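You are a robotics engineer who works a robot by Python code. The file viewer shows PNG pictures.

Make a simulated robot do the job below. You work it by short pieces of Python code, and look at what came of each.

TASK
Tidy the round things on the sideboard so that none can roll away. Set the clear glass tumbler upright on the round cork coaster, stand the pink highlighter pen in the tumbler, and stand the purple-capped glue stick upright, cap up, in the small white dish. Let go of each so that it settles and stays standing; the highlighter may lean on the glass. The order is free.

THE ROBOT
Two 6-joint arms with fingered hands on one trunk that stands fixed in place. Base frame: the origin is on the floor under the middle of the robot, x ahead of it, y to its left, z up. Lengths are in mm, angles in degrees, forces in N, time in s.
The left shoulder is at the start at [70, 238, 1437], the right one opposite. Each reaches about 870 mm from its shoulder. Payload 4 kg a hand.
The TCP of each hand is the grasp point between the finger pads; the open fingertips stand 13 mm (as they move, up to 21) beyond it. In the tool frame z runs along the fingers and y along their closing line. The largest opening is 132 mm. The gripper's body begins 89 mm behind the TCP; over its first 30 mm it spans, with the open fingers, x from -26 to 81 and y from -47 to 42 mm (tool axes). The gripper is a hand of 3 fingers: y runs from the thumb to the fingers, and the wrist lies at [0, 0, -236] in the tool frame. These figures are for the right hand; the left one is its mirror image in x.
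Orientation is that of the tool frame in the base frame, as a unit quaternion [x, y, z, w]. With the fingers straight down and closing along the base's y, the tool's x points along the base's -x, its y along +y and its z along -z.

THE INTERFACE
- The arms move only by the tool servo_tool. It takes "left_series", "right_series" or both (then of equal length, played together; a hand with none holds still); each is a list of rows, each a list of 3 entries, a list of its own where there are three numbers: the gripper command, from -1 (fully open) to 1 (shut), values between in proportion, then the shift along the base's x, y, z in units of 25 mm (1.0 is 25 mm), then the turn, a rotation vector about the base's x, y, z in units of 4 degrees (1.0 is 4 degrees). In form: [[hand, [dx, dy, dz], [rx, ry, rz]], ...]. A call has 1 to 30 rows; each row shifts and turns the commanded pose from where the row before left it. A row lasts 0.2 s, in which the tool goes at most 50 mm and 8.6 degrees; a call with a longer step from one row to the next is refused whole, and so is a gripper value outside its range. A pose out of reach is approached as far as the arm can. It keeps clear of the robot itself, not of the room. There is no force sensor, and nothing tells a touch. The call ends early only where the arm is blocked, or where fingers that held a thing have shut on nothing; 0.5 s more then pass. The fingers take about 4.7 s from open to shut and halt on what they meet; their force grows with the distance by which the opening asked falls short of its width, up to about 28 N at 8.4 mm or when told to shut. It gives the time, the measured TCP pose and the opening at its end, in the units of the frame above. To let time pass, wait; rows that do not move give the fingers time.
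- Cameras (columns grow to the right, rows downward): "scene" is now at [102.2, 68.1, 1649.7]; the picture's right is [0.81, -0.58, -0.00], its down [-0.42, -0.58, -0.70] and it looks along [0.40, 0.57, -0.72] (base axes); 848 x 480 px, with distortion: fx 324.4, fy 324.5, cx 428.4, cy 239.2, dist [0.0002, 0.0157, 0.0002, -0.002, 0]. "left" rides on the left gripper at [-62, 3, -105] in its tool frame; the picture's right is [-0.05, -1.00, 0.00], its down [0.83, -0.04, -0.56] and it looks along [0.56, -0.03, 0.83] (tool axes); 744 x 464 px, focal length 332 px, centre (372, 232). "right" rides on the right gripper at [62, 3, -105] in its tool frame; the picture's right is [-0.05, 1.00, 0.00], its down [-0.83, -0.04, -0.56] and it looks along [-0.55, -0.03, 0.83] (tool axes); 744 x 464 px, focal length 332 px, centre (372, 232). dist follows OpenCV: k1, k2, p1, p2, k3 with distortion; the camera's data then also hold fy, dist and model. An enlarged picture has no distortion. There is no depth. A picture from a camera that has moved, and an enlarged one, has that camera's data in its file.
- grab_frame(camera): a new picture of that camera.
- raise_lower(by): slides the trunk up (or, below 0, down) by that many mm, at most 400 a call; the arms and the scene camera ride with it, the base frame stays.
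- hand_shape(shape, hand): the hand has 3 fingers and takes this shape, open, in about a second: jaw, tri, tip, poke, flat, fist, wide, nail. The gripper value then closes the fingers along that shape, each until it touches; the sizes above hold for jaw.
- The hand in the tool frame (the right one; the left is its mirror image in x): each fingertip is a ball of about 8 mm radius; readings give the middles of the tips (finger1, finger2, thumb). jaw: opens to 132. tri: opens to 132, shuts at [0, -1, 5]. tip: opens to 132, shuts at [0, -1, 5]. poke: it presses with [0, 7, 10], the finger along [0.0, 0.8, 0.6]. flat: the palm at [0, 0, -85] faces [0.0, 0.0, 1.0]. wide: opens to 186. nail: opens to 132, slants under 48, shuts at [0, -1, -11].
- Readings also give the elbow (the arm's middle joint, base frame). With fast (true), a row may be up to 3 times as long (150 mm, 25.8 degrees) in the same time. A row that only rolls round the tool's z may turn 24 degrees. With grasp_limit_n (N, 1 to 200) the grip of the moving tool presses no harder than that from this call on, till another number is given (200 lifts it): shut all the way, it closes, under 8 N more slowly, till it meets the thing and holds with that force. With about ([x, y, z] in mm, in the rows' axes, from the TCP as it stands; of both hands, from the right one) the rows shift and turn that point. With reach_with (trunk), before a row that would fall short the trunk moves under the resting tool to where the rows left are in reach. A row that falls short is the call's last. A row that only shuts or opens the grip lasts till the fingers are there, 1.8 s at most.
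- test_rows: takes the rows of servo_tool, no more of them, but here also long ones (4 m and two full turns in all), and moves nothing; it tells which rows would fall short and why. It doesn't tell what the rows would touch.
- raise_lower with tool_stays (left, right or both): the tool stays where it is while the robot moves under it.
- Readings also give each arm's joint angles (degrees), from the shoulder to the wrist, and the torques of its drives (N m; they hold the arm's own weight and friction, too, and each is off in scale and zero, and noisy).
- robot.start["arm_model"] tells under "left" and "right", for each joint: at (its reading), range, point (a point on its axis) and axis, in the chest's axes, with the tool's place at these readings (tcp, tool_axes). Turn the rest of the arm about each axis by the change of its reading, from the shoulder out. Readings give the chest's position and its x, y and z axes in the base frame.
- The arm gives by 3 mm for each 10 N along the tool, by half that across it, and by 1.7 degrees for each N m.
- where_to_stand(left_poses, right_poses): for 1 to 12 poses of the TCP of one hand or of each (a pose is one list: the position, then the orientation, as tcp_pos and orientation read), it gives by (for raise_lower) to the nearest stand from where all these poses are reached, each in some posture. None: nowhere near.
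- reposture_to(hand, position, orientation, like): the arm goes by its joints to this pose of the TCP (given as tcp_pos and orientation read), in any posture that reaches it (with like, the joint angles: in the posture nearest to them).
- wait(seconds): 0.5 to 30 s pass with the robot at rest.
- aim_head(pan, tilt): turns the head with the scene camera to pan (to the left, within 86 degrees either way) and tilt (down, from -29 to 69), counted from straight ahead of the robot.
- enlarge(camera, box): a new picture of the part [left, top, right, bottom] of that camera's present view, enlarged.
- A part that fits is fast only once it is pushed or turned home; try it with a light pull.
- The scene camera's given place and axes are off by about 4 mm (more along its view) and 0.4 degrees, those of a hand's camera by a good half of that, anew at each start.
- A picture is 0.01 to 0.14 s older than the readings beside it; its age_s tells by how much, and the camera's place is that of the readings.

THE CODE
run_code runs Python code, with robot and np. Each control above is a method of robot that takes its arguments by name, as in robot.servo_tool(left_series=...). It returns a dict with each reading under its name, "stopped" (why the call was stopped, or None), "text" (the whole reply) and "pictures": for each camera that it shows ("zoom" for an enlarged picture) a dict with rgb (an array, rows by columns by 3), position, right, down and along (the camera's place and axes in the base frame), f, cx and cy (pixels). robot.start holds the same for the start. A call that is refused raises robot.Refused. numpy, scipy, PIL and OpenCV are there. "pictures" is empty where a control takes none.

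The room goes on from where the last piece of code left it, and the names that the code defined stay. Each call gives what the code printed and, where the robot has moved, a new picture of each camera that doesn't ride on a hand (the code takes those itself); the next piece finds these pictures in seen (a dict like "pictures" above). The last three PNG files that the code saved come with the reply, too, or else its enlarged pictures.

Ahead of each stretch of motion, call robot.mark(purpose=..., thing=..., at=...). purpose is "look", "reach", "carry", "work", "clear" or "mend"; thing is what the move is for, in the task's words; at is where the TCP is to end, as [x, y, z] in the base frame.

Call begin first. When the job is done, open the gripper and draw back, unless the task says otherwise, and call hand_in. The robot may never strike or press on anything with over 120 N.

Request:
begin()

```text
The code runs in /workdir/runs/start0.
time: 0.0
left_tcp_pos: [415.1, 462.8, 1195.5]
left_orientation: [0.0, 1.0, -0.002, 0.0]
left_grip_width: 131.8
left_shape: jaw
left_fingertips: [[-11.5, 73.1, 4.8], [12.0, 74.8, 6.0], [0.4, -74.8, 4.2]]
left_joint angles: [-12.0, 106.8, 0.0, 111.2, -78.7, 72.7, -68.7]
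left_joint torques: [7.81, 12.19, 0.09, -1.11, -0.06, 0.01, -0.01]
left_elbow: [119.1, 544.7, 1522.4]
right_tcp_pos: [655.9, -236.3, 1159.0]
right_orientation: [0.0, 1.0, -0.001, 0.0]
right_grip_width: 131.7
right_shape: jaw
right_fingertips: [[11.7, 73.9, 4.6], [-11.6, 73.3, 5.7], [-0.3, -74.9, 4.3]]
right_joint angles: [57.2, 0.0, 0.0, 58.5, 0.0, -115.6, -90.0]
right_joint torques: [16.37, 0.0, 1.11, 7.82, -0.01, 0.06, -0.14]
right_elbow: [355.7, -239.6, 1287.8]
trunk travel left (down, up): [-883.0, 57.0]
chest position: [3.3, 2.2, 1437.3]
chest axes: [[1.0, 0.0, -0.0028], [0.0, 1.0, -0.0011], [0.0028, 0.0011, 1.0]]
head pan, tilt: [54.4, 45.7]
at 0 s; pictures: scene
```

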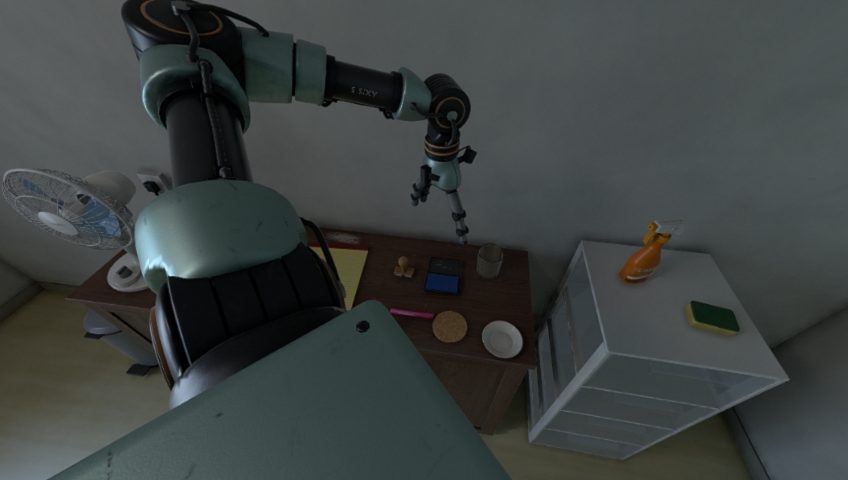

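```python
from PIL import Image
import json
print({k:(v if k not in('pictures','text') else '..') for k,v in robot.start.items()})
def save(p,n):
    Image.fromarray(p['rgb']).save(n)
s=robot.grab_frame(camera='scene')['pictures']['scene']
print({k:v for k,v in s.items() if k!='rgb'})
z=robot.enlarge(camera='scene',box=[300,210,560,380])['pictures']['zoom']; save(z,'z.png')
print({k:v for k,v in z.items() if k!='rgb'},z['rgb'].shape)
l=robot.grab_frame(camera='left')['pictures']['left']; save(l,'l.png')
print({k:v for k,v in l.items() if k!='rgb'})
r=robot.grab_frame(camera='right')['pictures']['right']; save(r,'r.png')
```

```text
{'stopped': None, 'text': '..', 'time': 0.0, 'left_tcp_pos': [415.1, 462.8, 1195.5], 'left_orientation': [0.0, 1.0, -0.002, 0.0], 'left_grip_width': 131.8, 'left_shape': 'jaw', 'left_fingertips': [[-11.5, 73.1, 4.8], [12.0, 74.8, 6.0], [0.4, -74.8, 4.2]], 'left_joint angles': [-12.0, 106.8, 0.0, 111.2, -78.7, 72.7, -68.7], 'left_joint torques': [7.81, 12.19, 0.09, -1.11, -0.06, 0.01, -0.01], 'left_elbow': [119.1, 544.7, 1522.4], 'right_tcp_pos': [655.9, -236.3, 1159.0], 'right_orientation': [0.0, 1.0, -0.001, 0.0], 'right_grip_width': 131.7, 'right_shape': 'jaw', 'right_fingertips': [[11.7, 73.9, 4.6], [-11.6, 73.3, 5.7], [-0.3, -74.9, 4.3]], 'right_joint angles': [57.2, 0.0, 0.0, 58.5, 0.0, -115.6, -90.0], 'right_joint torques': [16.37, 0.0, 1.11, 7.82, -0.01, 0.06, -0.14], 'right_elbow': [355.7, -239.6, 1287.8], 'trunk travel left (down, up)': [-883.0, 57.0], 'chest position': [3.3, 2.2, 1437.3], 'chest axes': [[1.0, 0.0, -0.0028], [0.0, 1.0, -0.0011], [0.0028, 0.0011, 1.0]], 'head pan, tilt': [54.4, 45.7], 'pictures': '..', 'arm_model': {'left': {'at': [-11.96, 106.8, 0.0, 111.24, -78.67, 72.7, -68.7], 'range': [[-66.0, 170.0], [-23.0, 147.0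], [0.0, 0.0], [2.0, 144.0], [-164.0, 164.0], [-115.0, 115.0], [-172.0, 172.0]], 'point': [[65.9, 166.3, 0.8], [65.9, 236.1, 0.9], [71.6, 328.1, 28.2], [114.1, 542.9, 85.8], [216.3, 534.6, 61.9], [407.5, 460.2, -1.1], [407.7, 460.3, -56.1]], 'axis': [[0.0, -1.0, -0.0011], [0.9789, 0.0002, -0.2045], [0.0, 0.0, 0.0], [-0.1957, 0.2901, -0.9368], [-0.8909, 0.3466, 0.2935], [0.3634, 0.9316, 0.0029], [-0.0049, -0.0012, 1.0]], 'slides': [False, False, False, False, False, False, False], 'tcp': [408.6, 460.5, -237.4], 'tool_axes': [[-1.0, 0.0001, -0.0049], [0.0001, 1.0, 0.0012], [0.0049, 0.0012, -1.0]]}, 'right': {'at': [57.2, 0.01, 0.0, 58.52, 0.01, -115.62, -90.01], 'range': [[-66.0, 170.0], [-23.0, 147.0], [0.0, 0.0], [2.0, 144.0], [-164.0, 164.0], [-115.0, 115.0], [-172.0, 172.0]], 'point': [[65.9, -169.4, 0.4], [65.9, -239.2, 0.4], [146.9, -239.2, -51.5], [352.0, -239.1, -147.3], [455.9, -239.2, -130.2], [648.9, -239.3, -36.5], [649.1, -239.3, -91.5]], 'axis': [[0.0, -1.0, -0.0011], [-0.5393, 0.0009, -0.8421], [0.0, 0.0, 0.0], [-0.0002, -1.0, -0.0009], [0.8997, -0.0006, 0.4365], [-0.0002, -1.0, -0.0011], [0.0046, 0.0011, -1.0]], 'slides': [False, False, False, False, False, False, False], 'tcp': [649.9, -239.1, -272.9], 'tool_axes': [[-1.0, 0.0001, -0.0046], [0.0001, 1.0, 0.0011], [0.0046, 0.0011, -1.0]]}}}
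{'position': array([ 102.2,   68.1, 1649.7]), 'right': array([ 0.813 , -0.5822, -0.0017]), 'down': array([-0.4188, -0.5828, -0.6963]), 'along': array([ 0.4044,  0.5669, -0.7177]), 'f': 324.4, 'cx': 428.4, 'cy': 239.2, 'fy': 324.5, 'dist': array([ 0.0002,  0.0157,  0.0002, -0.002 ,  0.    ]), 'model': 'radial', 'age_s': 0.033}
{'position': array([ 102.2,   68.1, 1649.7]), 'right': array([ 0.813 , -0.5822, -0.0017]), 'down': array([-0.4188, -0.5828, -0.6963]), 'along': array([ 0.4044,  0.5669, -0.7177]), 'f': 919.8, 'cx': 418.4, 'cy': 82.9, 'age_s': 0.033} (482, 848, 3)
{'position': array([ 477.6,  467. , 1298.2]), 'right': array([ 0.051 , -0.9987,  0.0011]), 'down': array([-0.8301, -0.0418,  0.5561]), 'along': array([-0.5553, -0.0293, -0.8312]), 'f': 332.2, 'cx': 372.0, 'cy': 232.0, 'age_s': 0.048}
at 0 s; pictures: z.png, l.png, r.png
```

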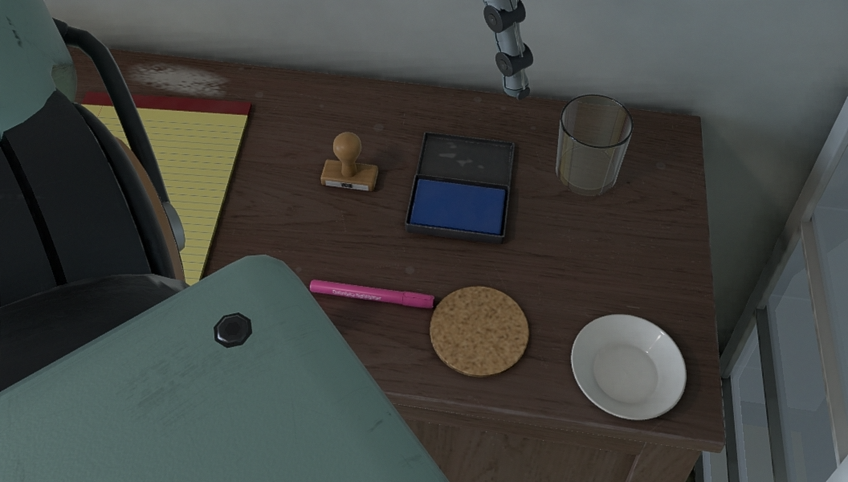

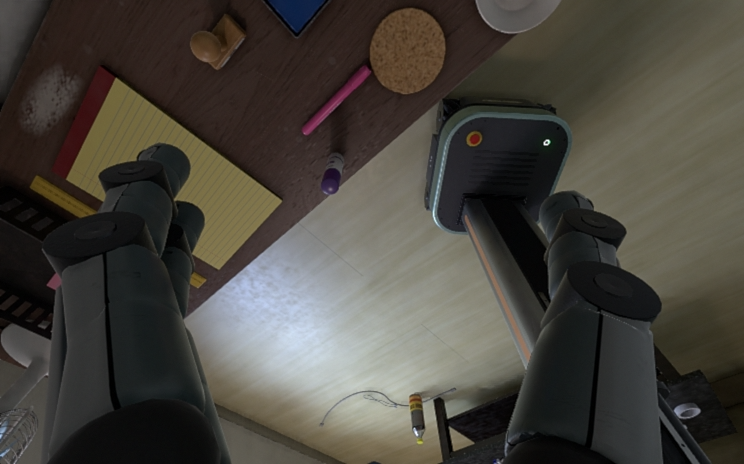

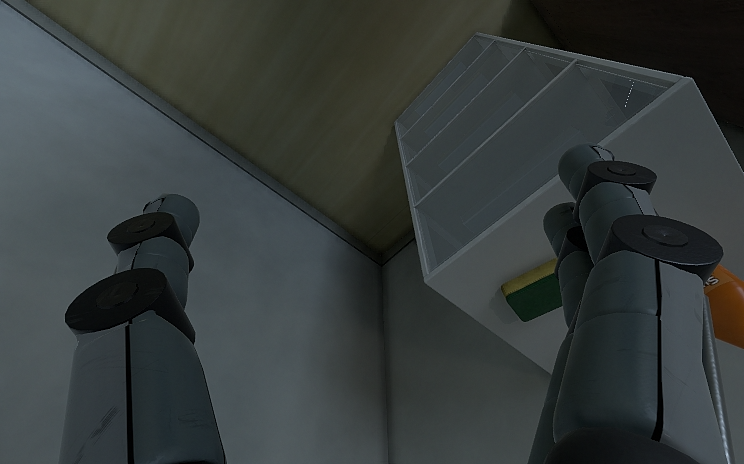

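```python
S0=s; L0=l; Z0=z
zl=robot.enlarge(camera='left',box=[260,40,420,210])['pictures']['zoom']; save(zl,'z1.png')
zl2=robot.enlarge(camera='left',box=[340,0,580,120])['pictures']['zoom']; save(zl2,'z2.png')
zs=robot.enlarge(camera='scene',box=[420,230,540,300])['pictures']['zoom']; save(zs,'z3.png')
for p in (zl,zl2,zs): print({k:v for k,v in p.items() if k!='rgb'},p['rgb'].shape)
```

```text
{'position': array([ 477.6,  467. , 1298.2]), 'right': array([ 0.051 , -0.9987,  0.0011]), 'down': array([-0.8301, -0.0418,  0.5561]), 'along': array([-0.5553, -0.0293, -0.8312]), 'f': 906.8, 'cx': 459.3, 'cy': 524.0, 'age_s': 0.048} (464, 744, 3)
{'position': array([ 477.6,  467. , 1298.2]), 'right': array([ 0.051 , -0.9987,  0.0011]), 'down': array([-0.8301, -0.0418,  0.5561]), 'along': array([-0.5553, -0.0293, -0.8312]), 'f': 1029.9, 'cx': 99.2, 'cy': 719.2, 'age_s': 0.048} (464, 744, 3)
{'position': array([ 102.2,   68.1, 1649.7]), 'right': array([ 0.813 , -0.5822, -0.0017]), 'down': array([-0.4188, -0.5828, -0.6963]), 'along': array([ 0.4044,  0.5669, -0.7177]), 'f': 2231.4, 'cx': 68.2, 'cy': 63.5, 'age_s': 0.033} (482, 848, 3)
at 0 s; pictures: z1.png, z2.png, z3.png
```

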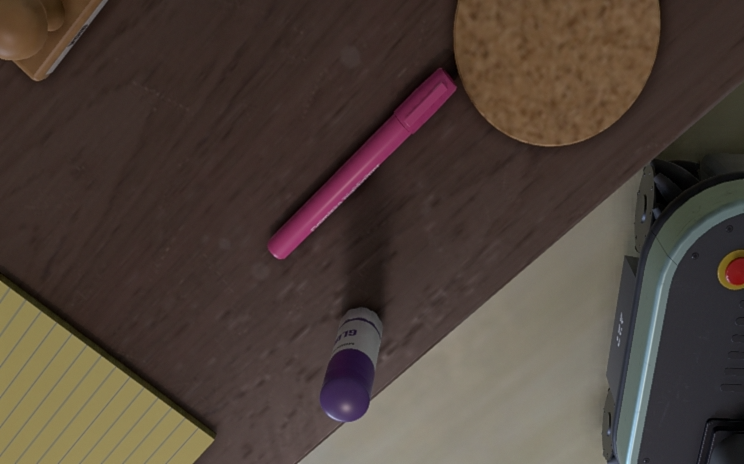

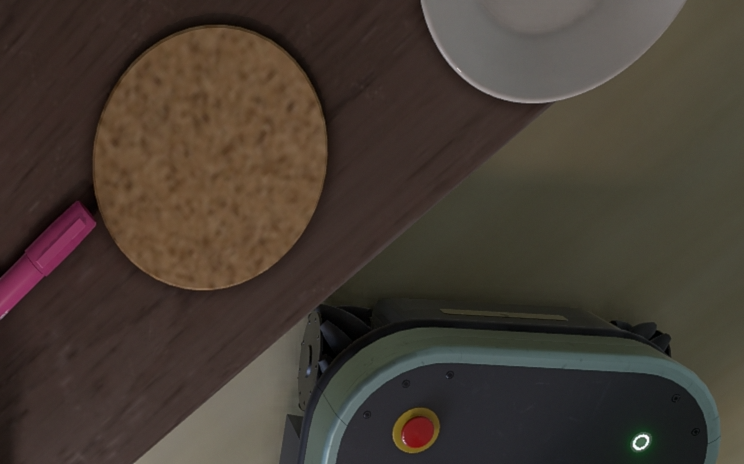

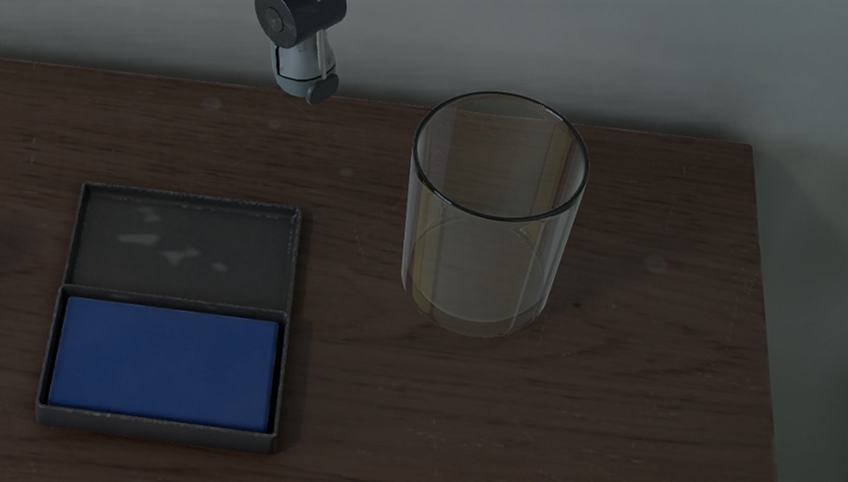

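```python
import cv2
from scipy.spatial.transform import Rotation as Rot
def ray(p,u,v):
    if 'dist' in p:
        K=np.array([[p['f'],0,p['cx']],[0,p['fy'],p['cy']],[0,0,1]])
        x,y=cv2.undistortPoints(np.array([[[u,v]]],float),K,np.array(p['dist']))[0,0]
    else:
        x=(u-p['cx'])/p['f']; y=(v-p['cy'])/p['f']
    d=x*np.array(p['right'])+y*np.array(p['down'])+np.array(p['along'])
    return np.array(p['position'],float),d/np.linalg.norm(d)
def onz(p,u,v,z):
    o,d=ray(p,u,v); return o+d*(z-o[2])/d[2]
def tri(*rs):
    A=np.zeros((3,3));b=np.zeros(3)
    for o,d in rs:
        M=np.eye(3)-np.outer(d,d);A+=M;b+=M@o
    X=np.linalg.solve(A,b)
    return X,[round(float(np.linalg.norm(np.cross(X-o,d))),1) for o,d in rs]
def proj(p,X):
    X=np.atleast_2d(X)-p['position']
    x=X@p['right'];y=X@p['down'];z=X@p['along']
    return np.c_[p['cx']+p['f']*x/z,p['cy']+p['f']*y/z]
np.set_printoptions(precision=1,suppress=True)
print('pen tail',tri(ray(Z0,311,286),ray(zl,276,251)))
print('pen cap',tri(ray(Z0,433,301),ray(zl,448,78)))
print('coaster',tri(ray(Z0,479.5,331),ray(zl2,210,158)))
print('pad corner',tri(ray(Z0,251,103),ray(L0,101,66)))
print('stamp knob',tri(ray(Z0,347,145),ray(L0,204,45)))
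print('inkpad corner',tri(ray(Z0,405,226),ray(L0,297,37)))
```

```text
pen tail (array([316.5, 562.7, 794.1]), [2.7, 2.7])
pen cap (array([409.6, 470.2, 800.1]), [2.1, 2.1])
coaster (array([431.9, 418. , 791. ]), [2.9, 2.9])
pad corner (array([393. , 840.4, 788.7]), [2.7, 2.7])
stamp knob (array([431.4, 666. , 847.6]), [2.7, 2.7])
inkpad corner (array([441.2, 564.7, 798.9]), [3.2, 3.2])
at 0 s; pictures: none, as the robot has not moved
```

```python
ZT=788
def circ(p,pts,z):
    P=np.array([onz(p,u,v,z)[:2] for u,v in pts])
    A=np.c_[2*P,np.ones(len(P))];b=(P**2).sum(1)
    s=np.linalg.lstsq(A,b,rcond=None)[0]; r=np.sqrt(s[2]+s[0]**2+s[1]**2)
    return s[:2],round(r,1),np.linalg.norm(P-s[:2],axis=1)-r
rim=[(413,155),(589,160),(495,92),(512,219),(440,105),(570,203),(445,199),(560,116)]
for z in (860,870,880,890,900): print(z,circ(zs,rim,z))
base=[(403,285),(430,320),(480,336),(520,330),(545,305)]
print('base',circ(zs,base,ZT))
print('coaster',circ(zl2,[(94,160),(327,150),(218,25),(203,290),(130,65),(292,240)],ZT+5))
print('coaster s',circ(Z0,[(430,330),(529,333),(479,286),(480,376)],ZT+5))
for z in (800,810,820):
    print('dish',z,circ(Z0,[(571,358),(686,372),(622,314),(636,419),(590,325),(668,408)],z), circ(zl2,[(421,0),(460,72),(530,102),(610,77),(685,2)],z))
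print('dish bottom',onz(Z0,625,372,ZT+4))
print('glue base',onz(zl,362,325,ZT))
for z in (860,870,880,890): print('glue top',z,onz(zl,345,400,z))
print('edges',onz(Z0,701,116,ZT),onz(Z0,723,445,ZT),onz(Z0,400,400,ZT),onz(Z0,110,50,ZT),onz(L0,190,312,ZT),onz(L0,515,35,ZT))
print('ink',[onz(Z0,*q,ZT+10) for q in [(405,226),(505,238),(515,142),(424,132)]])
print('drawer unit')
R0=r
print(tri(ray(S0,608,350),ray(R0,690,78)),tri(ray(S0,788,379),ray(R0,426,281)))
```

```text
860 (array([678.8, 523.4]), np.float64(40.9), array([ 0.7,  0.6, -0.1, -0.9, -0.2,  0.5, -0.2, -0.5]))
870 (array([671.5, 517.6]), np.float64(40.3), array([ 0.7,  0.6, -0.1, -0.8, -0.2,  0.5, -0.2, -0.5]))
880 (array([664.2, 511.9]), np.float64(39.8), array([ 0.7,  0.5, -0.1, -0.8, -0.2,  0.5, -0.2, -0.5]))
890 (array([656.9, 506.1]), np.float64(39.3), array([ 0.7,  0.5, -0.1, -0.8, -0.2,  0.5, -0.2, -0.5]))
900 (array([649.6, 500.3]), np.float64(38.8), array([ 0.7,  0.5, -0.1, -0.8, -0.2,  0.5, -0.2, -0.5]))
base (array([664.9, 512.6]), np.float64(36.3), array([ 0. ,  0.1, -0.4,  0.4, -0.2]))
coaster (array([431.5, 416.4]), np.float64(50.3), array([-0.4,  0.5, -0. ,  0.8,  0.2, -1. ]))
coaster s (array([430.1, 420.7]), np.float64(51.1), array([-0.2, -0.2,  0.2,  0.2]))
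dish 800 (array([523.6, 301.4]), np.float64(55.5), array([ 0.9,  0.7,  0.5,  0.2, -1.4, -1. ])) (array([519.6, 288.1]), np.float64(57.3), array([ 0. , -0.2,  0.3, -0.3,  0.1]))
dish 810 (array([518.6, 298.7]), np.float64(54.9), array([ 0.9,  0.7,  0.5,  0.2, -1.4, -1. ])) (array([518.8, 291.6]), np.float64(56.2), array([ 0. , -0.2,  0.3, -0.3,  0.1]))
dish 820 (array([513.6, 295.9]), np.float64(54.2), array([ 0.9,  0.6,  0.5,  0.2, -1.4, -1. ])) (array([517.9, 295.2]), np.float64(55.0), array([ 0. , -0.2,  0.3, -0.3,  0.1]))
dish bottom [519.1 299.7 792. ]
glue base [275.  513.6 788. ]
glue top 860 [261.1 516.4 860. ]
glue top 870 [266.1 515.3 870. ]
glue top 880 [271.  514.1 880. ]
glue top 890 [276. 513. 890.]
edges [843.1 493.6 788. ] [544.  193.7 788. ] [321.5 407.9 788. ] [ 284.9 1042.7  788. ] [-94.9 838.2 788. ] [459.5 276.  788. ]
ink [array([439.8, 567.9, 798. ]), array([520.6, 490. , 798. ]), array([619.1, 591.1, 798. ]), array([538.8, 668.6, 798. ])]
drawer unit
(array([672.6, 103.6, 880.2]), [2.4, 2.4]) (array([ 946.4, -167.4,  879.2]), [0.6, 0.6])
at 0 s; pictures: none, as the robot has not moved
```

```python
from scipy.optimize import least_squares
M=robot.start['arm_model']['left']
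AT=np.array(M['at']);RNG=np.array(M['range']);PT=np.array(M['point']);AX=np.array(M['axis'])
CH=np.array(robot.start['chest position']);CA=np.array(robot.start['chest axes']).T
def fk(q,dz=0,full=False):
    R=np.eye(3);t=np.zeros(3);pts=[]
    for i in range(7):
        pts.append(R@PT[i]+t)
        if i==2: continue
        a=AX[i]/np.linalg.norm(AX[i])
        Ri=Rot.from_rotvec(a*np.radians(q[i]-AT[i])).as_matrix()
        ti=PT[i]-Ri@PT[i]
        t=R@ti+t;R=R@Ri
    p=R@np.array(M['tcp'])+t;Rt=R@np.array(M['tool_axes']).T
    c=CH+[0,0,dz]
    if full: return c+CA@p,CA@Rt,[c+CA@x for x in pts]
    return c+CA@p,CA@Rt
print(fk(AT,0,True))
IDX=[0,1,3,4,5,6]
def ik(p,R,dz,q0):
    def f(x):
        q=np.zeros(7);q[IDX]=x
        pp,RR=fk(q,dz)
        return np.r_[pp-p,300*Rot.from_matrix(RR@R.T).as_rotvec()]
    x0=np.clip(np.array(q0,float)[IDX],RNG[IDX,0]+.1,RNG[IDX,1]-.1)
    s=least_squares(f,x0,bounds=(RNG[IDX,0],RNG[IDX,1]))
    q=np.zeros(7);q[IDX]=s.x
    return q,np.linalg.norm(s.fun)
RD=np.array([[-1,0,0],[0,1,0],[0,0,-1.]])
def ori(yaw,pitch=0):
    # camera side towards azimuth yaw; fingers pitched from straight down towards azimuth yaw by pitch
    return Rot.from_euler('z',yaw,degrees=True).as_matrix()@Rot.from_euler('y',-pitch,degrees=True).as_matrix()@RD
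print(ori(0,30)[:,2]*10)
for dz in (-100,-200,-300):
    print('dz',dz)
    for name,p,os in [('glue',[275,513,845],[(0,0),(45,0),(-45,0),(45,30)]),('dish',[518,296,850],[(0,0),(-45,0),(45,0),(0,30)]),('tumb',[665,512,845],[(25,20),(25,30),(45,30),(25,45),(45,45)]),('coast',[431,418,850],[(25,30),(45,30),(25,45)]),('pen',[335,545,795],[(-45,0),(135,0)]),('penin',[431,418,905],[(-45,-70),(135,70),(90,70),(45,70),(0,70),(-90,-70),(-135,-70)])]:
        for o in os:
            q,e=ik(np.array(p,float),ori(*o),dz,AT); print(' ',name,o,q,round(e,1))
```

```text
(array([ 411.2,  462.4, 1198.2]), array([[-1.,  0.,  0.],
       [ 0.,  1.,  0.],
       [-0.,  0., -1.]]), [array([  69.2,  168.5, 1437.7]), array([  69.2,  238.3, 1437.8]), array([  75. ,  330.3, 1464.9]), array([ 117.6,  545.2, 1522.2]), array([ 219.8,  536.9, 1498. ]), array([ 410.8,  462.4, 1434.6]), array([ 410.8,  462.4, 1379.6])])
[ 5.   0.  -8.7]
dz -100
  glue (0, 0) [ -50.6   90.     0.   104.3 -106.5   42.6  -68.3] 12.9
  glue (45, 0) [ -50.6   90.     0.   104.3 -106.5   42.6  -23.3] 12.9
  glue (-45, 0) [ -50.6   90.     0.   104.3 -106.5   42.6 -113.3] 12.9
  glue (45, 30) [ -54.4   78.4    0.   118.3 -164.    53.2   15.4] 29.2
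  dish (0, 0) [ -66.   147.     0.   101.   -11.7    7.6 -109.3] 111.5
  dish (-45, 0) [ -66.   147.     0.   101.   -11.7    7.6 -154.3] 111.5
  dish (45, 0) [-66.  147.    0.  101.  -11.7   7.6 -64.3] 111.5
  dish (0, 30) [  -2.8   15.4    0.   103.6 -164.    70.3  -87. ] 13.1
  tumb (25, 20) [-66.  145.6   0.   81.8 -57.9   9.  -44.1] 126.1
  tumb (25, 30) [ -66.   144.7    0.    85.3 -131.7    8.    28.3] 121.5
  tumb (45, 30) [ -66.   147.     0.    85.5 -113.5   13.8   30.1] 129.0
  tumb (25, 45) [  23.5   25.3    0.    55.9 -164.    38.4  -76.4] 18.5
  tumb (45, 45) [  25.8   26.9    0.    54.1 -164.    43.6  -62. ] 83.1
  coast (25, 30) [ -19.1   37.     0.   112.5 -164.    66.2  -47.8] 6.4
  coast (45, 30) [ -15.1   36.8    0.   112.1 -164.    76.2  -31.1] 38.8
  coast (25, 45) [ -25.1   44.     0.   111.6 -164.    49.6  -42.2] 56.3
  pen (-45, 0) [ -16.5   54.5    0.    85.2 -124.2   70.8 -139.1] 0.0
  pen (135, 0) [ -16.5   54.5    0.    85.2 -124.2   70.8   40.9] 0.0
  penin (-45, -70) [ -66.   147.     0.    96.5  -69.5   63.9 -101.9] 204.2
  penin (135, 70) [-66.  147.    0.   96.5 -69.6  63.8  78.1] 204.2
  penin (90, 70) [ -66.   147.     0.   120.9 -130.8   69.6   94.8] 170.3
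  penin (45, 70) [ -66.   147.     0.   130.3 -163.    79.2   83.3] 115.3
  penin (0, 70) [ -41.7   46.6    0.   108.7  -77.7  -15.9 -148.3] 0.0
  penin (-90, -70) [ -66.   147.     0.   120.9 -130.8   69.6  -85.2] 170.3
  penin (-135, -70) [ -66.   147.     0.   130.3 -163.    79.2  -96.7] 115.3
dz -200
  glue (0, 0) [ -33.8   90.     0.   107.3 -100.3   65.5  -69.9] 69.4
  glue (45, 0) [ -33.8   90.     0.   107.3 -100.3   65.5  -24.9] 69.4
  glue (-45, 0) [ -33.8   90.     0.   107.3 -100.3   65.5 -114.9] 69.4
  glue (45, 30) [ -54.4   90.9    0.   132.2 -164.    71.6   29.9] 69.1
  dish (0, 0) [-52.6 147.    0.  106.6 -35.5  17.  -83.5] 86.8
  dish (-45, 0) [ -52.6  147.     0.   106.6  -35.5   17.  -128.5] 86.8
  dish (45, 0) [-52.6 147.    0.  106.6 -35.5  17.  -38.5] 86.8
  dish (0, 30) [   1.9   17.6    0.   117.2 -164.    87.9  -82.1] 3.1
  tumb (25, 20) [-66.  147.    0.   72.6 -27.1  16.8 -74. ] 53.3
  tumb (25, 30) [-66.  147.    0.   77.8 -75.    6.8 -26.6] 42.0
  tumb (45, 30) [-66.  147.    0.   78.1 -85.9  12.4   1.5] 61.7
  tumb (25, 45) [  21.4   30.4    0.    75.8 -164.    56.2  -70.2] 12.3
  tumb (45, 45) [ -66.   147.     0.    86.4 -146.9   24.    60.6] 67.5
  coast (25, 30) [ -19.5   55.9    0.   126.6 -153.4   75.6  -32.8] 0.0
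  coast (45, 30) [ -56.9  144.1    0.   125.  -146.    44.3   66.4] 0.0
  coast (25, 45) [ -28.3   63.9    0.   129.  -164.    63.8  -19.9] 32.3
  pen (-45, 0) [ -37.5   90.     0.    98.   -96.    53.8 -125. ] 8.4
  pen (135, 0) [-37.5  90.    0.   98.  -96.   53.8  55. ] 8.4
  penin (-45, -70) [ -56.2  147.     0.   100.1  -68.6   75.  -104.1] 179.0
  penin (135, 70) [-56.2 147.    0.  100.2 -68.6  75.   75.9] 179.0
  penin (90, 70) [ -56.   147.     0.   127.5 -126.1   77.2   89.9] 142.0
  penin (45, 70) [ -66.   147.     0.   135.6 -164.    92.7   84.7] 47.1
  penin (0, 70) [ -28.3   57.1    0.   109.7 -164.    11.9  -49. ] 110.8
  penin (-90, -70) [ -56.   147.     0.   127.5 -126.1   77.2  -90.1] 142.0
  penin (-135, -70) [ -66.   147.     0.   135.6 -164.    92.7  -95.3] 47.1
dz -300
  glue (0, 0) [-13.7  90.    0.  109.6 -93.5  89.  -70.1] 100.8
  glue (45, 0) [-13.7  90.    0.  109.6 -93.5  89.  -25. ] 100.8
  glue (-45, 0) [ -13.7   90.     0.   109.6  -93.5   89.  -115.1] 100.8
  glue (45, 30) [ -34.1   90.     0.   144.  -147.5   93.2   21.6] 110.5
  dish (0, 0) [-38.1 147.    0.  110.2 -37.1  29.2 -79.4] 74.4
  dish (-45, 0) [ -38.1  147.     0.   110.2  -37.1   29.2 -124.4] 74.5
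  dish (45, 0) [-38.1 147.    0.  110.2 -37.1  29.2 -34.4] 74.5
  dish (0, 30) [ -38.1  147.     0.   126.8 -152.6   19.9   33. ] 24.3
  tumb (25, 20) [-60.1 147.    0.   67.  -22.4  29.1 -80. ] 24.8
  tumb (25, 30) [-57.9 147.    0.   75.8 -46.7  15.8 -56.3] 11.1
  tumb (45, 30) [-56.  147.    0.   79.1 -67.5  20.5 -18.9] 41.5
  tumb (25, 45) [ -57.8  146.7    0.    86.5 -147.    16.9   43.2] 0.0
  tumb (45, 45) [ -55.8  147.     0.    89.2 -129.6   25.5   41.3] 42.5
  coast (25, 30) [ -17.8   90.     0.   134.3 -132.8   70.6  -10.4] 9.6
  coast (45, 30) [ -32.6  129.7    0.   133.5 -126.5   52.9   36.7] 0.0
  coast (25, 45) [ -29.6   90.     0.   140.7 -161.5   71.5    6.1] 13.9
  pen (-45, 0) [ -20.4   90.     0.    98.5  -92.6   75.4 -126.1] 48.1
  pen (135, 0) [-20.4  90.    0.   98.5 -92.6  75.4  53.9] 48.1
  penin (-45, -70) [ -45.2  147.     0.   103.2  -67.8   86.1 -107.4] 162.6
  penin (135, 70) [-45.2 147.    0.  103.3 -67.8  86.1  72.6] 162.6
  penin (90, 70) [ -40.7  147.     0.   133.5 -118.5   82.1   80.3] 123.6
  penin (45, 70) [ -52.9  147.     0.   144.  -159.1   95.8   79.4] 19.3
  penin (0, 70) [ -17.5   79.4    0.   140.  -164.    61.1  -19.9] 120.3
  penin (-90, -70) [ -40.7  147.     0.   133.5 -118.5   82.1  -99.7] 123.6
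  penin (-135, -70) [ -52.9  147.     0.   144.  -159.1   95.8 -100.6] 19.3
at 0 s; pictures: none, as the robot has not moved
```

```python
AXN=[a/np.linalg.norm(a) if np.linalg.norm(a)>0 else a for a in AX]
def rod(a,th):
    K=np.array([[0,-a[2],a[1]],[a[2],0,-a[0]],[-a[1],a[0],0]])
    return np.eye(3)+np.sin(th)*K+(1-np.cos(th))*K@K
TCP0=np.array(M['tcp']);TA0=np.array(M['tool_axes']).T
def fkj(q,dz):
    R=CA.copy();t=CH+[0,0,dz];P=[];A=[]
    for i in IDX:
        P.append(R@PT[i]+t);A.append(R@AXN[i])
        Ri=rod(AXN[i],np.radians(q[i]-AT[i]))
        t=R@(PT[i]-Ri@PT[i])+t;R=R@Ri
    return R@TCP0+t,R@TA0,np.array(P),np.array(A)
def ikn(p,R,dz,q0,it=40):
    q=np.array(q0,float)
    for k in range(it):
        pp,RR,P,A=fkj(q,dz)
        w=pp-236*RR[:,2]
        e=np.r_[(p-236*R[:,2])-w,300*Rot.from_matrix(R@RR.T).as_rotvec()]
        if np.linalg.norm(e)<.05: break
        J=np.r_[np.cross(A,w-P).T,300*A.T]
        d=np.degrees(np.linalg.solve(J.T@J+25*np.eye(6),J.T@e))
        m=np.abs(d).max()
        if m>25:d*=25/m
        q[IDX]+=d
    return q,np.linalg.norm(e)
def wrap(q): return (q+180)%360-180
def margin(q): return min((q-RNG[:,0])[IDX].min(),(RNG[:,1]-q)[IDX].min())
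def ikall(p,R,dz):
    out=[];p=np.array(p,float)
    for s in ([10,40,0,90,-90,70,0],[-60,140,0,90,-60,50,0]):
        q,e=ikn(p,R,dz,s)
        if e>1: continue
        for fl in (0,1):
            qq=q.copy()
            if fl: qq[4]+=180;qq[5]*=-1;qq[6]+=180
            qq=wrap(qq)
            if margin(qq)>0 and not any(np.abs(qq-o).max()<2 for o in out): out.append(qq)
    return out
for dz in (0,-100,-200):
    print('dz',dz)
    for name,p,os in [('glue',[275,513,845],[(0,0),(45,20),(45,40),(60,60)]),('dish',[518,296,850],[(0,0),(0,20),(0,40),(0,60)]),('tumb',[665,512,845],[(25,20),(25,30),(45,30),(25,40),(45,40)]),('coast',[431,418,850],[(25,30),(45,30),(25,40)]),('pen',[335,545,795],[(-45,0),(135,0)]),('penin',[431,418,905],[(-45,70),(-20,70),(0,70),(20,70),(45,70),(70,70)])]:
        for o in os:
            print(' ',name,o,[q[IDX].round().astype(int).tolist() for q in ikall(p,ori(*o),dz)])
```

```text
dz 0
  glue (0, 0) [[-27, 51, 89, -129, 63, -91], [-27, 51, 89, 51, -63, 89]]
  glue (45, 20) [[-38, 47, 100, -159, 49, -24], [-38, 47, 100, 21, -49, 156]]
  glue (45, 40) [[-41, 34, 100, 161, 41, -4]]
  glue (60, 60) [[-33, 16, 89, 119, 50, 21], [-33, 16, 89, -61, -50, -159]]
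  dish (0, 0) [[20, 7, 63, 6, -84, 87]]
  dish (0, 20) [[5, 8, 81, 9, -66, 89]]
  dish (0, 40) [[-7, 9, 86, 10, -39, 89]]
  dish (0, 60) [[-11, 8, 78, -158, 7, -104], [-11, 8, 78, 22, -7, 76]]
  tumb (25, 20) []
  tumb (25, 30) []
  tumb (45, 30) []
  tumb (25, 40) []
  tumb (45, 40) []
  coast (25, 30) [[-15, 23, 94, 6, -52, 124]]
  coast (45, 30) [[-11, 17, 92, -8, -62, 144]]
  coast (25, 40) [[-19, 20, 94, -6, -40, 131]]
  pen (-45, 0) [[-4, 39, 63, -137, 65, -153], [-4, 39, 63, 43, -65, 27]]
  pen (135, 0) [[-4, 39, 63, -137, 65, 27], [-4, 39, 63, 43, -65, -153]]
  penin (-45, 70) [[-7, 38, 51, -49, 66, 149], [-7, 38, 51, 131, -66, -31]]
  penin (-20, 70) [[-24, 36, 75, -26, 32, 142], [-24, 36, 75, 154, -32, -38]]
  penin (0, 70) [[-29, 29, 86, -160, -13, -81], [-29, 29, 86, 20, 13, 99]]
  penin (20, 70) [[-28, 18, 91, 92, 20, 24], [-28, 18, 91, -88, -20, -156]]
  penin (45, 70) [[-20, 4, 89, 101, 42, 9], [-20, 4, 89, -79, -42, -171]]
  penin (70, 70) [[-6, -4, 77, 100, 66, 13], [-6, -4, 77, -80, -66, -167]]
dz -100
  glue (0, 0) []
  glue (45, 20) []
  glue (45, 40) [[-58, 64, 121, -13, -56, -159]]
  glue (60, 60) [[-43, 26, 113, 134, 63, 11], [-43, 26, 113, -46, -63, -169]]
  dish (0, 0) [[20, 8, 82, 8, -102, 89]]
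  dish (0, 20) [[4, 11, 99, 11, -84, 92]]
  dish (0, 40) [[-9, 13, 106, 10, -57, 94]]
  dish (0, 60) [[-18, 12, 102, 6, -24, 96]]
  tumb (25, 20) [[50, 23, 23, 13, -56, 94]]
  tumb (25, 30) [[35, 23, 45, 14, -54, 101]]
  tumb (45, 30) [[40, 19, 40, -3, -57, 127]]
  tumb (25, 40) [[27, 23, 55, 10, -45, 107]]
  tumb (45, 40) [[32, 18, 49, -12, -51, 135]]
  coast (25, 30) [[-19, 35, 113, 13, -67, 132]]
  coast (45, 30) [[-13, 24, 111, 0, -79, 145]]
  coast (25, 40) [[-24, 32, 114, 1, -56, 137]]
  pen (-45, 0) [[-16, 55, 85, -124, 71, -139], [-16, 55, 85, 56, -71, 41]]
  pen (135, 0) [[-16, 55, 85, -124, 71, 41], [-16, 55, 85, 56, -71, -139]]
  penin (-45, 70) [[-25, 55, 79, -31, 51, 156], [-25, 55, 79, 149, -51, -24]]
  penin (-20, 70) [[-41, 57, 98, 17, 19, 119], [-41, 57, 98, -163, -19, -61]]
  penin (0, 70) [[-42, 47, 109, 102, 16, 32], [-42, 47, 109, -78, -16, -148]]
  penin (20, 70) [[-36, 28, 114, 128, 30, -6]]
  penin (45, 70) [[-25, 6, 111, 119, 49, -13], [-25, 6, 111, -61, -49, 167]]
  penin (70, 70) [[-11, -6, 100, 106, 70, -7]]
dz -200
  glue (0, 0) []
  glue (45, 20) []
  glue (45, 40) []
  glue (60, 60) [[-53, 50, 133, 148, 83, 18], [-53, 50, 133, -32, -83, -162]]
  dish (0, 0) []
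  dish (0, 20) [[10, 14, 111, 14, -101, 95]]
  dish (0, 40) [[-6, 18, 121, 13, -74, 100]]
  dish (0, 60) [[-19, 18, 120, 5, -41, 104]]
  tumb (25, 20) [[44, 26, 51, 16, -78, 99]]
  tumb (25, 30) [[34, 28, 65, -164, 72, -76], [34, 28, 65, 16, -72, 104]]
  tumb (45, 30) [[37, 22, 61, 1, -76, 125]]
  tumb (25, 40) [[25, 28, 73, 14, -62, 109]]
  tumb (45, 40) [[30, 21, 69, -6, -69, 130]]
  coast (25, 30) [[-19, 56, 127, -153, 76, -33], [-19, 56, 127, 27, -76, 147], [-52, 124, 127, -157, 43, 37], [-52, 124, 127, 23, -43, -143]]
  coast (45, 30) [[-10, 36, 125, 10, -95, 150], [-57, 144, 125, -146, 44, 66], [-57, 144, 125, 34, -44, -114]]
  coast (25, 40) [[-26, 54, 129, 11, -68, 153], [-59, 126, 129, 5, -56, -127]]
  pen (-45, 0) []
  pen (135, 0) []
  penin (-45, 70) []
  penin (-20, 70) []
  penin (0, 70) []
  penin (20, 70) [[-43, 52, 132, 143, 51, -1]]
  penin (45, 70) [[-25, 9, 130, 132, 61, -30], [-25, 9, 130, -48, -61, 150]]
  penin (70, 70) [[-10, -8, 117, 109, 75, -25], [-10, -8, 117, -71, -75, 155]]
at 0 s; pictures: none, as the robot has not moved
```

```python
NB=np.array([.701,.713,0])
for pre,yaw in [([297,478,950],-55),([305,483,945],-45),([300,470,960],-45)]:
    sols=ikall(pre,ori(yaw),0); print(pre,yaw,[q.round().tolist() for q in sols])
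qpre=[q for q in ikall([300,475,950],ori(-50),0) if q[5]<0 and q[1]<90][0]; print(qpre)
for t in np.linspace(0,1,9):
    p,R,P,A=fkj(AT+(qpre-AT)*t,0); print(round(t,2),p,'wall',round(943-p@NB),'elbow',P[2])
print('fan',onz(S0,128,272,ZT))
for dz in (-100,-130):
    print('dz',dz)
    for name,p,os in [('tumbpre',[620,491,915],[(25,35)]),('tumb',[665,512,845],[(25,35),(20,35)]),('coast',[431,418,850],[(25,35),(10,35)]),('coastup',[400,410,930],[(25,35),(10,35)]),('pen',[388,492,790],[(-45,0),(135,0)]),('penup',[388,492,900],[(-45,0),(135,0)]),('pen tail',[335,545,790],[(-45,0)]),('pen tail up',[335,545,850],[(-45,0)]),('penin',[440,422,905],[(180,-70),(200,-70),(225,-70)]),('penin up',[440,422,1010],[(180,-70),(200,-70),(225,-70)])]:
        for o in os:
            print(' ',name,o,[q[IDX].round().astype(int).tolist() for q in ikall(p,ori(*o),dz) if q[5]<0])
```

```text
[297, 478, 950] -55 [[-41.0, 81.0, 0.0, 110.0, -114.0, 54.0, -121.0], [-41.0, 81.0, 0.0, 110.0, 66.0, -54.0, 59.0], [-54.0, 99.0, 0.0, 110.0, -108.0, 37.0, -112.0], [-54.0, 99.0, 0.0, 110.0, 72.0, -37.0, 68.0]]
[305, 483, 945] -45 [[-35.0, 73.0, 0.0, 107.0, -117.0, 62.0, -116.0], [-35.0, 73.0, 0.0, 107.0, 63.0, -62.0, 64.0], [-60.0, 107.0, 0.0, 107.0, -103.0, 30.0, -100.0], [-60.0, 107.0, 0.0, 107.0, 77.0, -30.0, 80.0]]
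[300, 470, 960] -45 [[-46.0, 90.0, 0.0, 112.0, -111.0, 48.0, -105.0], [-46.0, 90.0, 0.0, 112.0, 69.0, -48.0, 75.0]]
[-38.4  77.3   0.  109.6  64.1 -58.2  62.7]
0.0 [ 411.2  462.4 1198.2] wall 325 elbow [ 117.6  545.2 1522.2]
0.12 [ 439.   373.3 1186.6] wall 369 elbow [ 117.2  550.5 1500. ]
0.25 [ 481.1  322.3 1203.3] wall 376 elbow [ 114.2  554.6 1477.9]
0.38 [ 528.8  322.7 1218.7] wall 342 elbow [ 108.8  557.3 1456.2]
0.5 [ 563.   367.1 1206.4] wall 287 elbow [ 101.1  558.7 1435.3]
0.62 [ 562.4  431.2 1155.9] wall 241 elbow [  91.   558.7 1415.3]
0.75 [ 513.9  484.  1077.8] wall 238 elbow [  78.8  557.5 1396.5]
0.88 [420.2 501.2 998.9] wall 291 elbow [  64.6  554.9 1379.3]
1.0 [300.1 474.9 950. ] wall 394 elbow [  48.7  551.  1363.7]
fan [-312.2 1208.3  788. ]
dz -100
  tumbpre (25, 35) [[18, 29, 81, 16, -67, 112]]
  tumb (25, 35) [[30, 24, 51, 12, -50, 104]]
  tumb (20, 35) [[30, 25, 51, 18, -49, 96]]
  coast (25, 35) [[-22, 34, 114, 7, -62, 134]]
  coast (10, 35) [[-26, 43, 112, 20, -51, 123]]
  coastup (25, 35) [[-31, 56, 131, 14, -68, 155], [-61, 124, 131, 6, -54, -129]]
  coastup (10, 35) []
  pen (-45, 0) [[-4, 41, 84, 42, -81, 41]]
  pen (135, 0) [[-4, 41, 84, 42, -81, -139]]
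  penup (-45, 0) [[-9, 59, 100, 58, -86, 54], [-56, 121, 100, 106, -30, 62]]
  penup (135, 0) [[-9, 59, 100, 58, -86, -126], [-56, 121, 100, 106, -30, -118]]
  pen tail (-45, 0) [[-16, 54, 84, 55, -71, 40]]
  pen tail up (-45, 0) [[-25, 69, 94, 67, -67, 49], [-62, 111, 94, 103, -27, 53]]
  penin (180, -70) [[-40, 46, 108, -76, -15, 30]]
  penin (200, -70) [[-34, 28, 113, -50, -30, -7]]
  penin (225, -70) [[-23, 6, 110, -60, -49, -14]]
  penin up (180, -70) []
  penin up (200, -70) [[-42, 54, 132, -35, -52, -1]]
  penin up (225, -70) [[-23, 11, 129, -47, -62, -31]]
dz -130
  tumbpre (25, 35) [[19, 31, 85, 17, -72, 113]]
  tumb (25, 35) [[29, 25, 58, 13, -55, 105]]
  tumb (20, 35) [[29, 26, 58, 18, -55, 98]]
  coast (25, 35) [[-22, 39, 118, 10, -65, 138]]
  coast (10, 35) [[-27, 50, 117, 22, -52, 130]]
  coastup (25, 35) [[-34, 72, 135, 19, -67, 169], [-49, 108, 135, 15, -57, -152]]
  coastup (10, 35) []
  pen (-45, 0) [[-6, 46, 89, 46, -84, 44]]
  pen (135, 0) [[-6, 46, 89, 46, -84, -136]]
  penup (-45, 0) [[-10, 66, 103, 64, -85, 57], [-46, 114, 103, 100, -40, 64]]
  penup (135, 0) [[-10, 66, 103, 64, -85, -123], [-46, 114, 103, 100, -40, -116]]
  pen tail (-45, 0) [[-20, 60, 89, 60, -70, 45]]
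  pen tail up (-45, 0) [[-40, 90, 98, 83, -51, 55]]
  penin (180, -70) [[-44, 56, 113, -67, -22, 28]]
  penin (200, -70) [[-36, 33, 119, -44, -35, -9]]
  penin (225, -70) [[-24, 7, 116, -56, -52, -19]]
  penin up (180, -70) []
  penin up (200, -70) [[-46, 73, 136, -32, -63, 14], [-60, 107, 136, -29, -81, 44]]
  penin up (225, -70) [[-22, 12, 134, -44, -67, -35]]
at 0 s; pictures: none, as the robot has not moved
```

```python
ST={}
def upd(r):
    global ST
    ST=r
    print('t',r['time'],'stopped',r['stopped'],'pos',r['left_tcp_pos'],'ori',r['left_orientation'],'w',r['left_grip_width'],'q',r['left_joint angles'],'chest',r['chest position'],'tips',r['left_fingertips'])
    return r
def cur(): return np.array(ST['left_tcp_pos'],float),Rot.from_quat(ST['left_orientation']).as_matrix()
def quat(R): return Rot.from_matrix(R).as_quat().tolist()
pre=[312,476,930]
qpre=[q for q in ikall(pre,ori(-45),0) if q[5]<0 and q[1]<90][0]; print(qpre)
robot.mark(purpose='reach',thing='purple-capped glue stick',at=[275,513,845])
upd(robot.reposture_to(hand='left',position=pre,orientation=quat(ori(-45)),like=qpre.tolist()))
L1=robot.grab_frame(camera='left')['pictures']['left']; save(L1,'l.png')
print(ST['text'])
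```

```text
[-28.3  62.5   0.  104.9  56.6 -69.3  59.1]
t 5.3 stopped None pos [312.4, 476.0, 929.8] ori [0.385, 0.923, 0.0, 0.002] w 131.8 q [-30.3, 64.8, 0.0, 106.0, 57.6, -67.1, 60.5] chest [3.5, 1.4, 1435.5] tips [[-11.5, 73.1, 4.8], [12.0, 74.8, 6.0], [0.4, -74.8, 4.2]]
time: 5.3
left_tcp_pos: [312.4, 476.0, 929.8]
left_orientation: [0.385, 0.923, 0.0, 0.002]
left_grip_width: 131.8
left_shape: jaw
left_fingertips: [[-11.5, 73.1, 4.8], [12.0, 74.8, 6.0], [0.4, -74.8, 4.2]]
left_joint angles: [-30.3, 64.8, 0.0, 106.0, 57.6, -67.1, 60.5]
left_joint torques: [3.13, 10.51, 0.25, 3.02, -0.08, 0.12, 0.01]
left_elbow: [27.4, 529.1, 1300.7]
right_tcp_pos: [655.7, -236.5, 1160.6]
right_orientation: [0.0, 1.0, -0.001, 0.0]
right_grip_width: 131.7
right_shape: jaw
right_fingertips: [[11.7, 73.9, 4.6], [-11.6, 73.3, 5.7], [-0.3, -74.9, 4.3]]
right_joint angles: [57.3, 0.0, 0.0, 58.4, -0.1, -115.7, -90.0]
right_joint torques: [16.22, 0.88, 1.27, 8.0, -0.02, 0.07, -0.11]
right_elbow: [360.4, -237.0, 1290.2]
trunk travel left (down, up): [-883.0, 57.0]
chest position: [3.5, 1.4, 1435.5]
chest axes: [[1.0, 0.0, -0.0024], [0.0, 1.0, -0.0011], [0.0024, 0.0011, 1.0]]
head pan, tilt: [54.4, 45.7]
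at 5 s; pictures: scene, l.png
```

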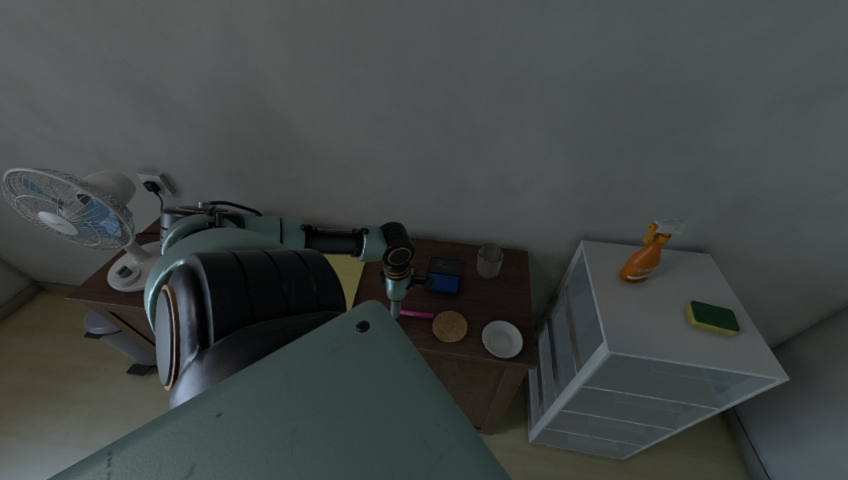

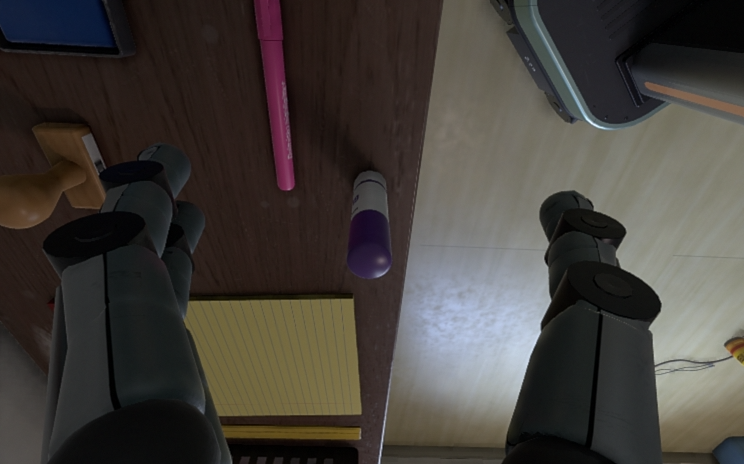

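```python
g1=robot.enlarge(camera='left',box=[250,150,470,287])['pictures']['zoom']; save(g1,'z1.png')
g2=robot.enlarge(camera='left',box=[110,0,430,200])['pictures']['zoom']; save(g2,'z2.png')
g3=robot.enlarge(camera='left',box=[270,250,430,350])['pictures']['zoom']; save(g3,'z3.png')
```

```text
at 5 s; pictures: z1.png, z2.png, z3.png
```

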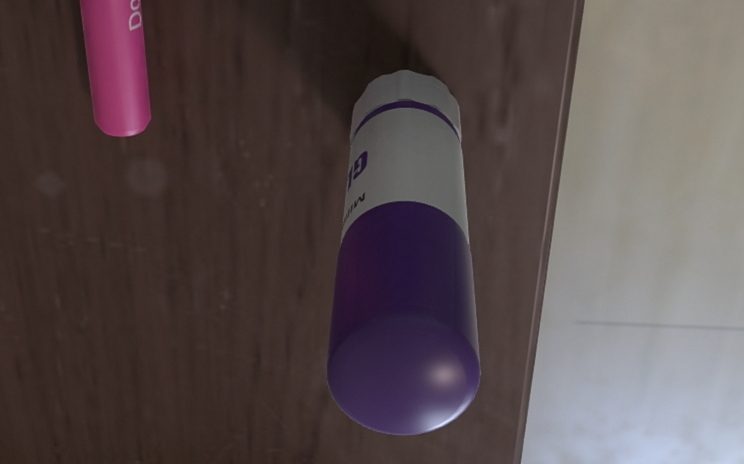

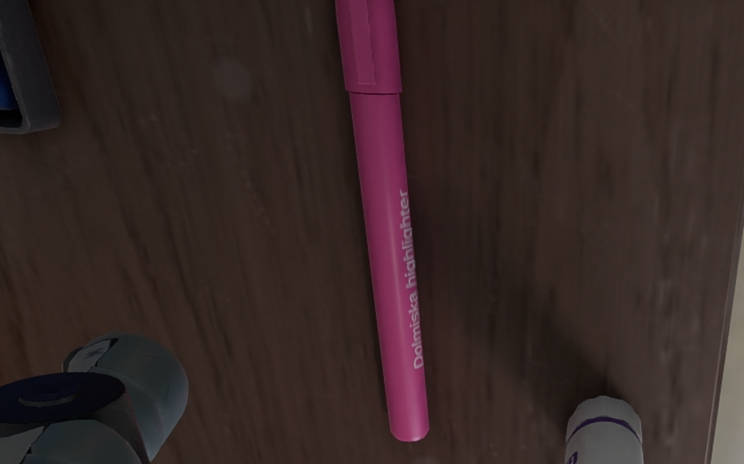

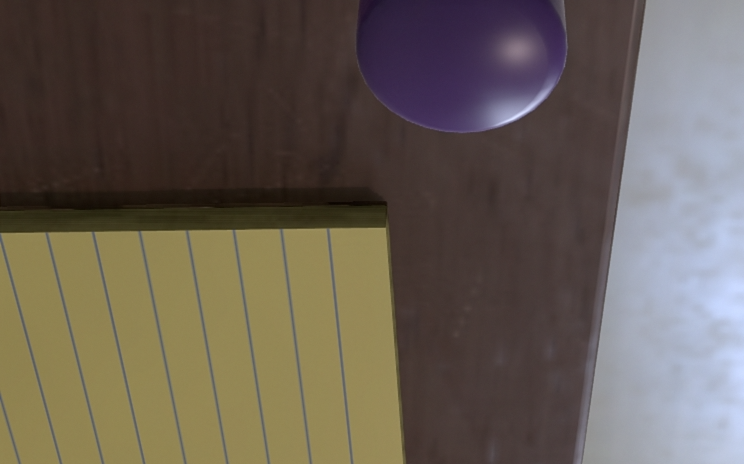

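```python
print('stain A',tri(ray(g1,147,177),ray(zl,262,272)))
print('stain B',tri(ray(g1,50,184),ray(zl,226,243)))
print('stain C',tri(ray(g2,233,80),ray(zl,351,56)))
print('stain C s',tri(ray(g2,233,80),ray(Z0,410,270)))
print('pad corner',tri(ray(g3,387,228),ray(zl,214,439)))
print('pen tail',tri(ray(g1,123,120),ray(zl,275,252)))
print('pen cap edge',tri(ray(g2,374,94),ray(zl,404,124)))
print('glue top',tri(ray(g1,403.5,372),ray(zl,344.5,399)))
for z in (786,788,790,792):
    print(z,circ(g1,[(355,103),(368,84),(385,74),(406,70),(430,75),(446,86),(458,103)],z),circ(zl,[(343,317),(350,309),(362,307),(375,312),(382,324)],z))
for z in (870,875,880,885):
    print(z,circ(g1,[(327,372),(480,372),(404,435),(350,417),(458,417)],z))
for z in (835,840,845,850):
    print('cap lower',z,circ(g1,[(342,243),(370,210),(405,201),(440,209),(468,240)],z))
```

```text
stain A (array([307.1, 568.4, 797.5]), [0.0, 0.0])
stain B (array([321.8, 587.3, 796.9]), [0.4, 0.4])
stain C (array([418.1, 516.8, 797.3]), [0.2, 0.2])
stain C s (array([418.1, 522. , 786.7]), [3.2, 3.2])
pad corner (array([200.8, 604.3, 802.3]), [0.9, 0.9])
pen tail (array([320.7, 559.4, 801.3]), [0.7, 0.7])
pen cap edge (array([389.8, 489.7, 805.6]), [0.3, 0.3])
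glue top (array([275.6, 513.3, 889.1]), [0.5, 0.5])
786 (array([272.3, 516.1]), np.float64(13.3), array([-0. ,  0. , -0. ,  0. ,  0. , -0.1,  0. ])) (array([273.2, 514. ]), np.float64(12.2), array([-0.1,  0.2, -0.2,  0. ,  0. ]))
788 (array([273. , 515.4]), np.float64(13.2), array([-0. ,  0. , -0. ,  0. ,  0. , -0.1,  0. ])) (array([274. , 513.8]), np.float64(12.2), array([-0.1,  0.2, -0.2,  0. ,  0. ]))
790 (array([273.7, 514.8]), np.float64(13.1), array([-0. ,  0. , -0. ,  0. ,  0. , -0.1,  0. ])) (array([274.8, 513.6]), np.float64(12.2), array([-0.1,  0.2, -0.2,  0. ,  0. ]))
792 (array([274.4, 514.1]), np.float64(13.0), array([-0. ,  0. , -0. ,  0. ,  0. , -0.1,  0. ])) (array([275.6, 513.4]), np.float64(12.1), array([-0.1,  0.2, -0.2,  0. ,  0. ]))
870 (array([263.1, 524.4]), np.float64(14.3), array([ 0. ,  0. ,  0.1, -0.1, -0. ]))
875 (array([266. , 521.7]), np.float64(13.9), array([ 0. ,  0. ,  0.1, -0.1, -0. ]))
880 (array([268.9, 519. ]), np.float64(13.5), array([ 0. ,  0. ,  0.1, -0.1, -0. ]))
885 (array([271.8, 516.3]), np.float64(13.0), array([ 0. ,  0. ,  0.1, -0. , -0. ]))
cap lower 835 (array([266.1, 521.5]), np.float64(13.8), array([ 0. , -0. , -0. ,  0.1, -0. ]))
cap lower 840 (array([268.4, 519.3]), np.float64(13.5), array([ 0. , -0. , -0. ,  0.1, -0. ]))
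cap lower 845 (array([270.7, 517.2]), np.float64(13.1), array([ 0. , -0. , -0. ,  0.1, -0. ]))
cap lower 850 (array([273., 515.]), np.float64(12.8), array([ 0. , -0. , -0. ,  0.1, -0. ]))
at 5 s; pictures: none, as the robot has not moved
```

```python
s1=robot.enlarge(camera='scene',box=[370,255,510,335])['pictures']['zoom']; 
def bright(p,n,g=0.6):
    Image.fromarray((255*(p['rgb']/255.)**g).astype(np.uint8)).save(n)
bright(s1,'z1.png')
g4=robot.enlarge(camera='left',box=[0,0,372,232])['pictures']['zoom']; bright(g4,'z2.png')
im=cv2.resize(L0['rgb'][0:150,170:410],None,fx=4,fy=4,interpolation=cv2.INTER_CUBIC)
bright({'rgb':im},'z3.png')
```

```text
at 5 s; pictures: z1.png, z2.png, z3.png
```

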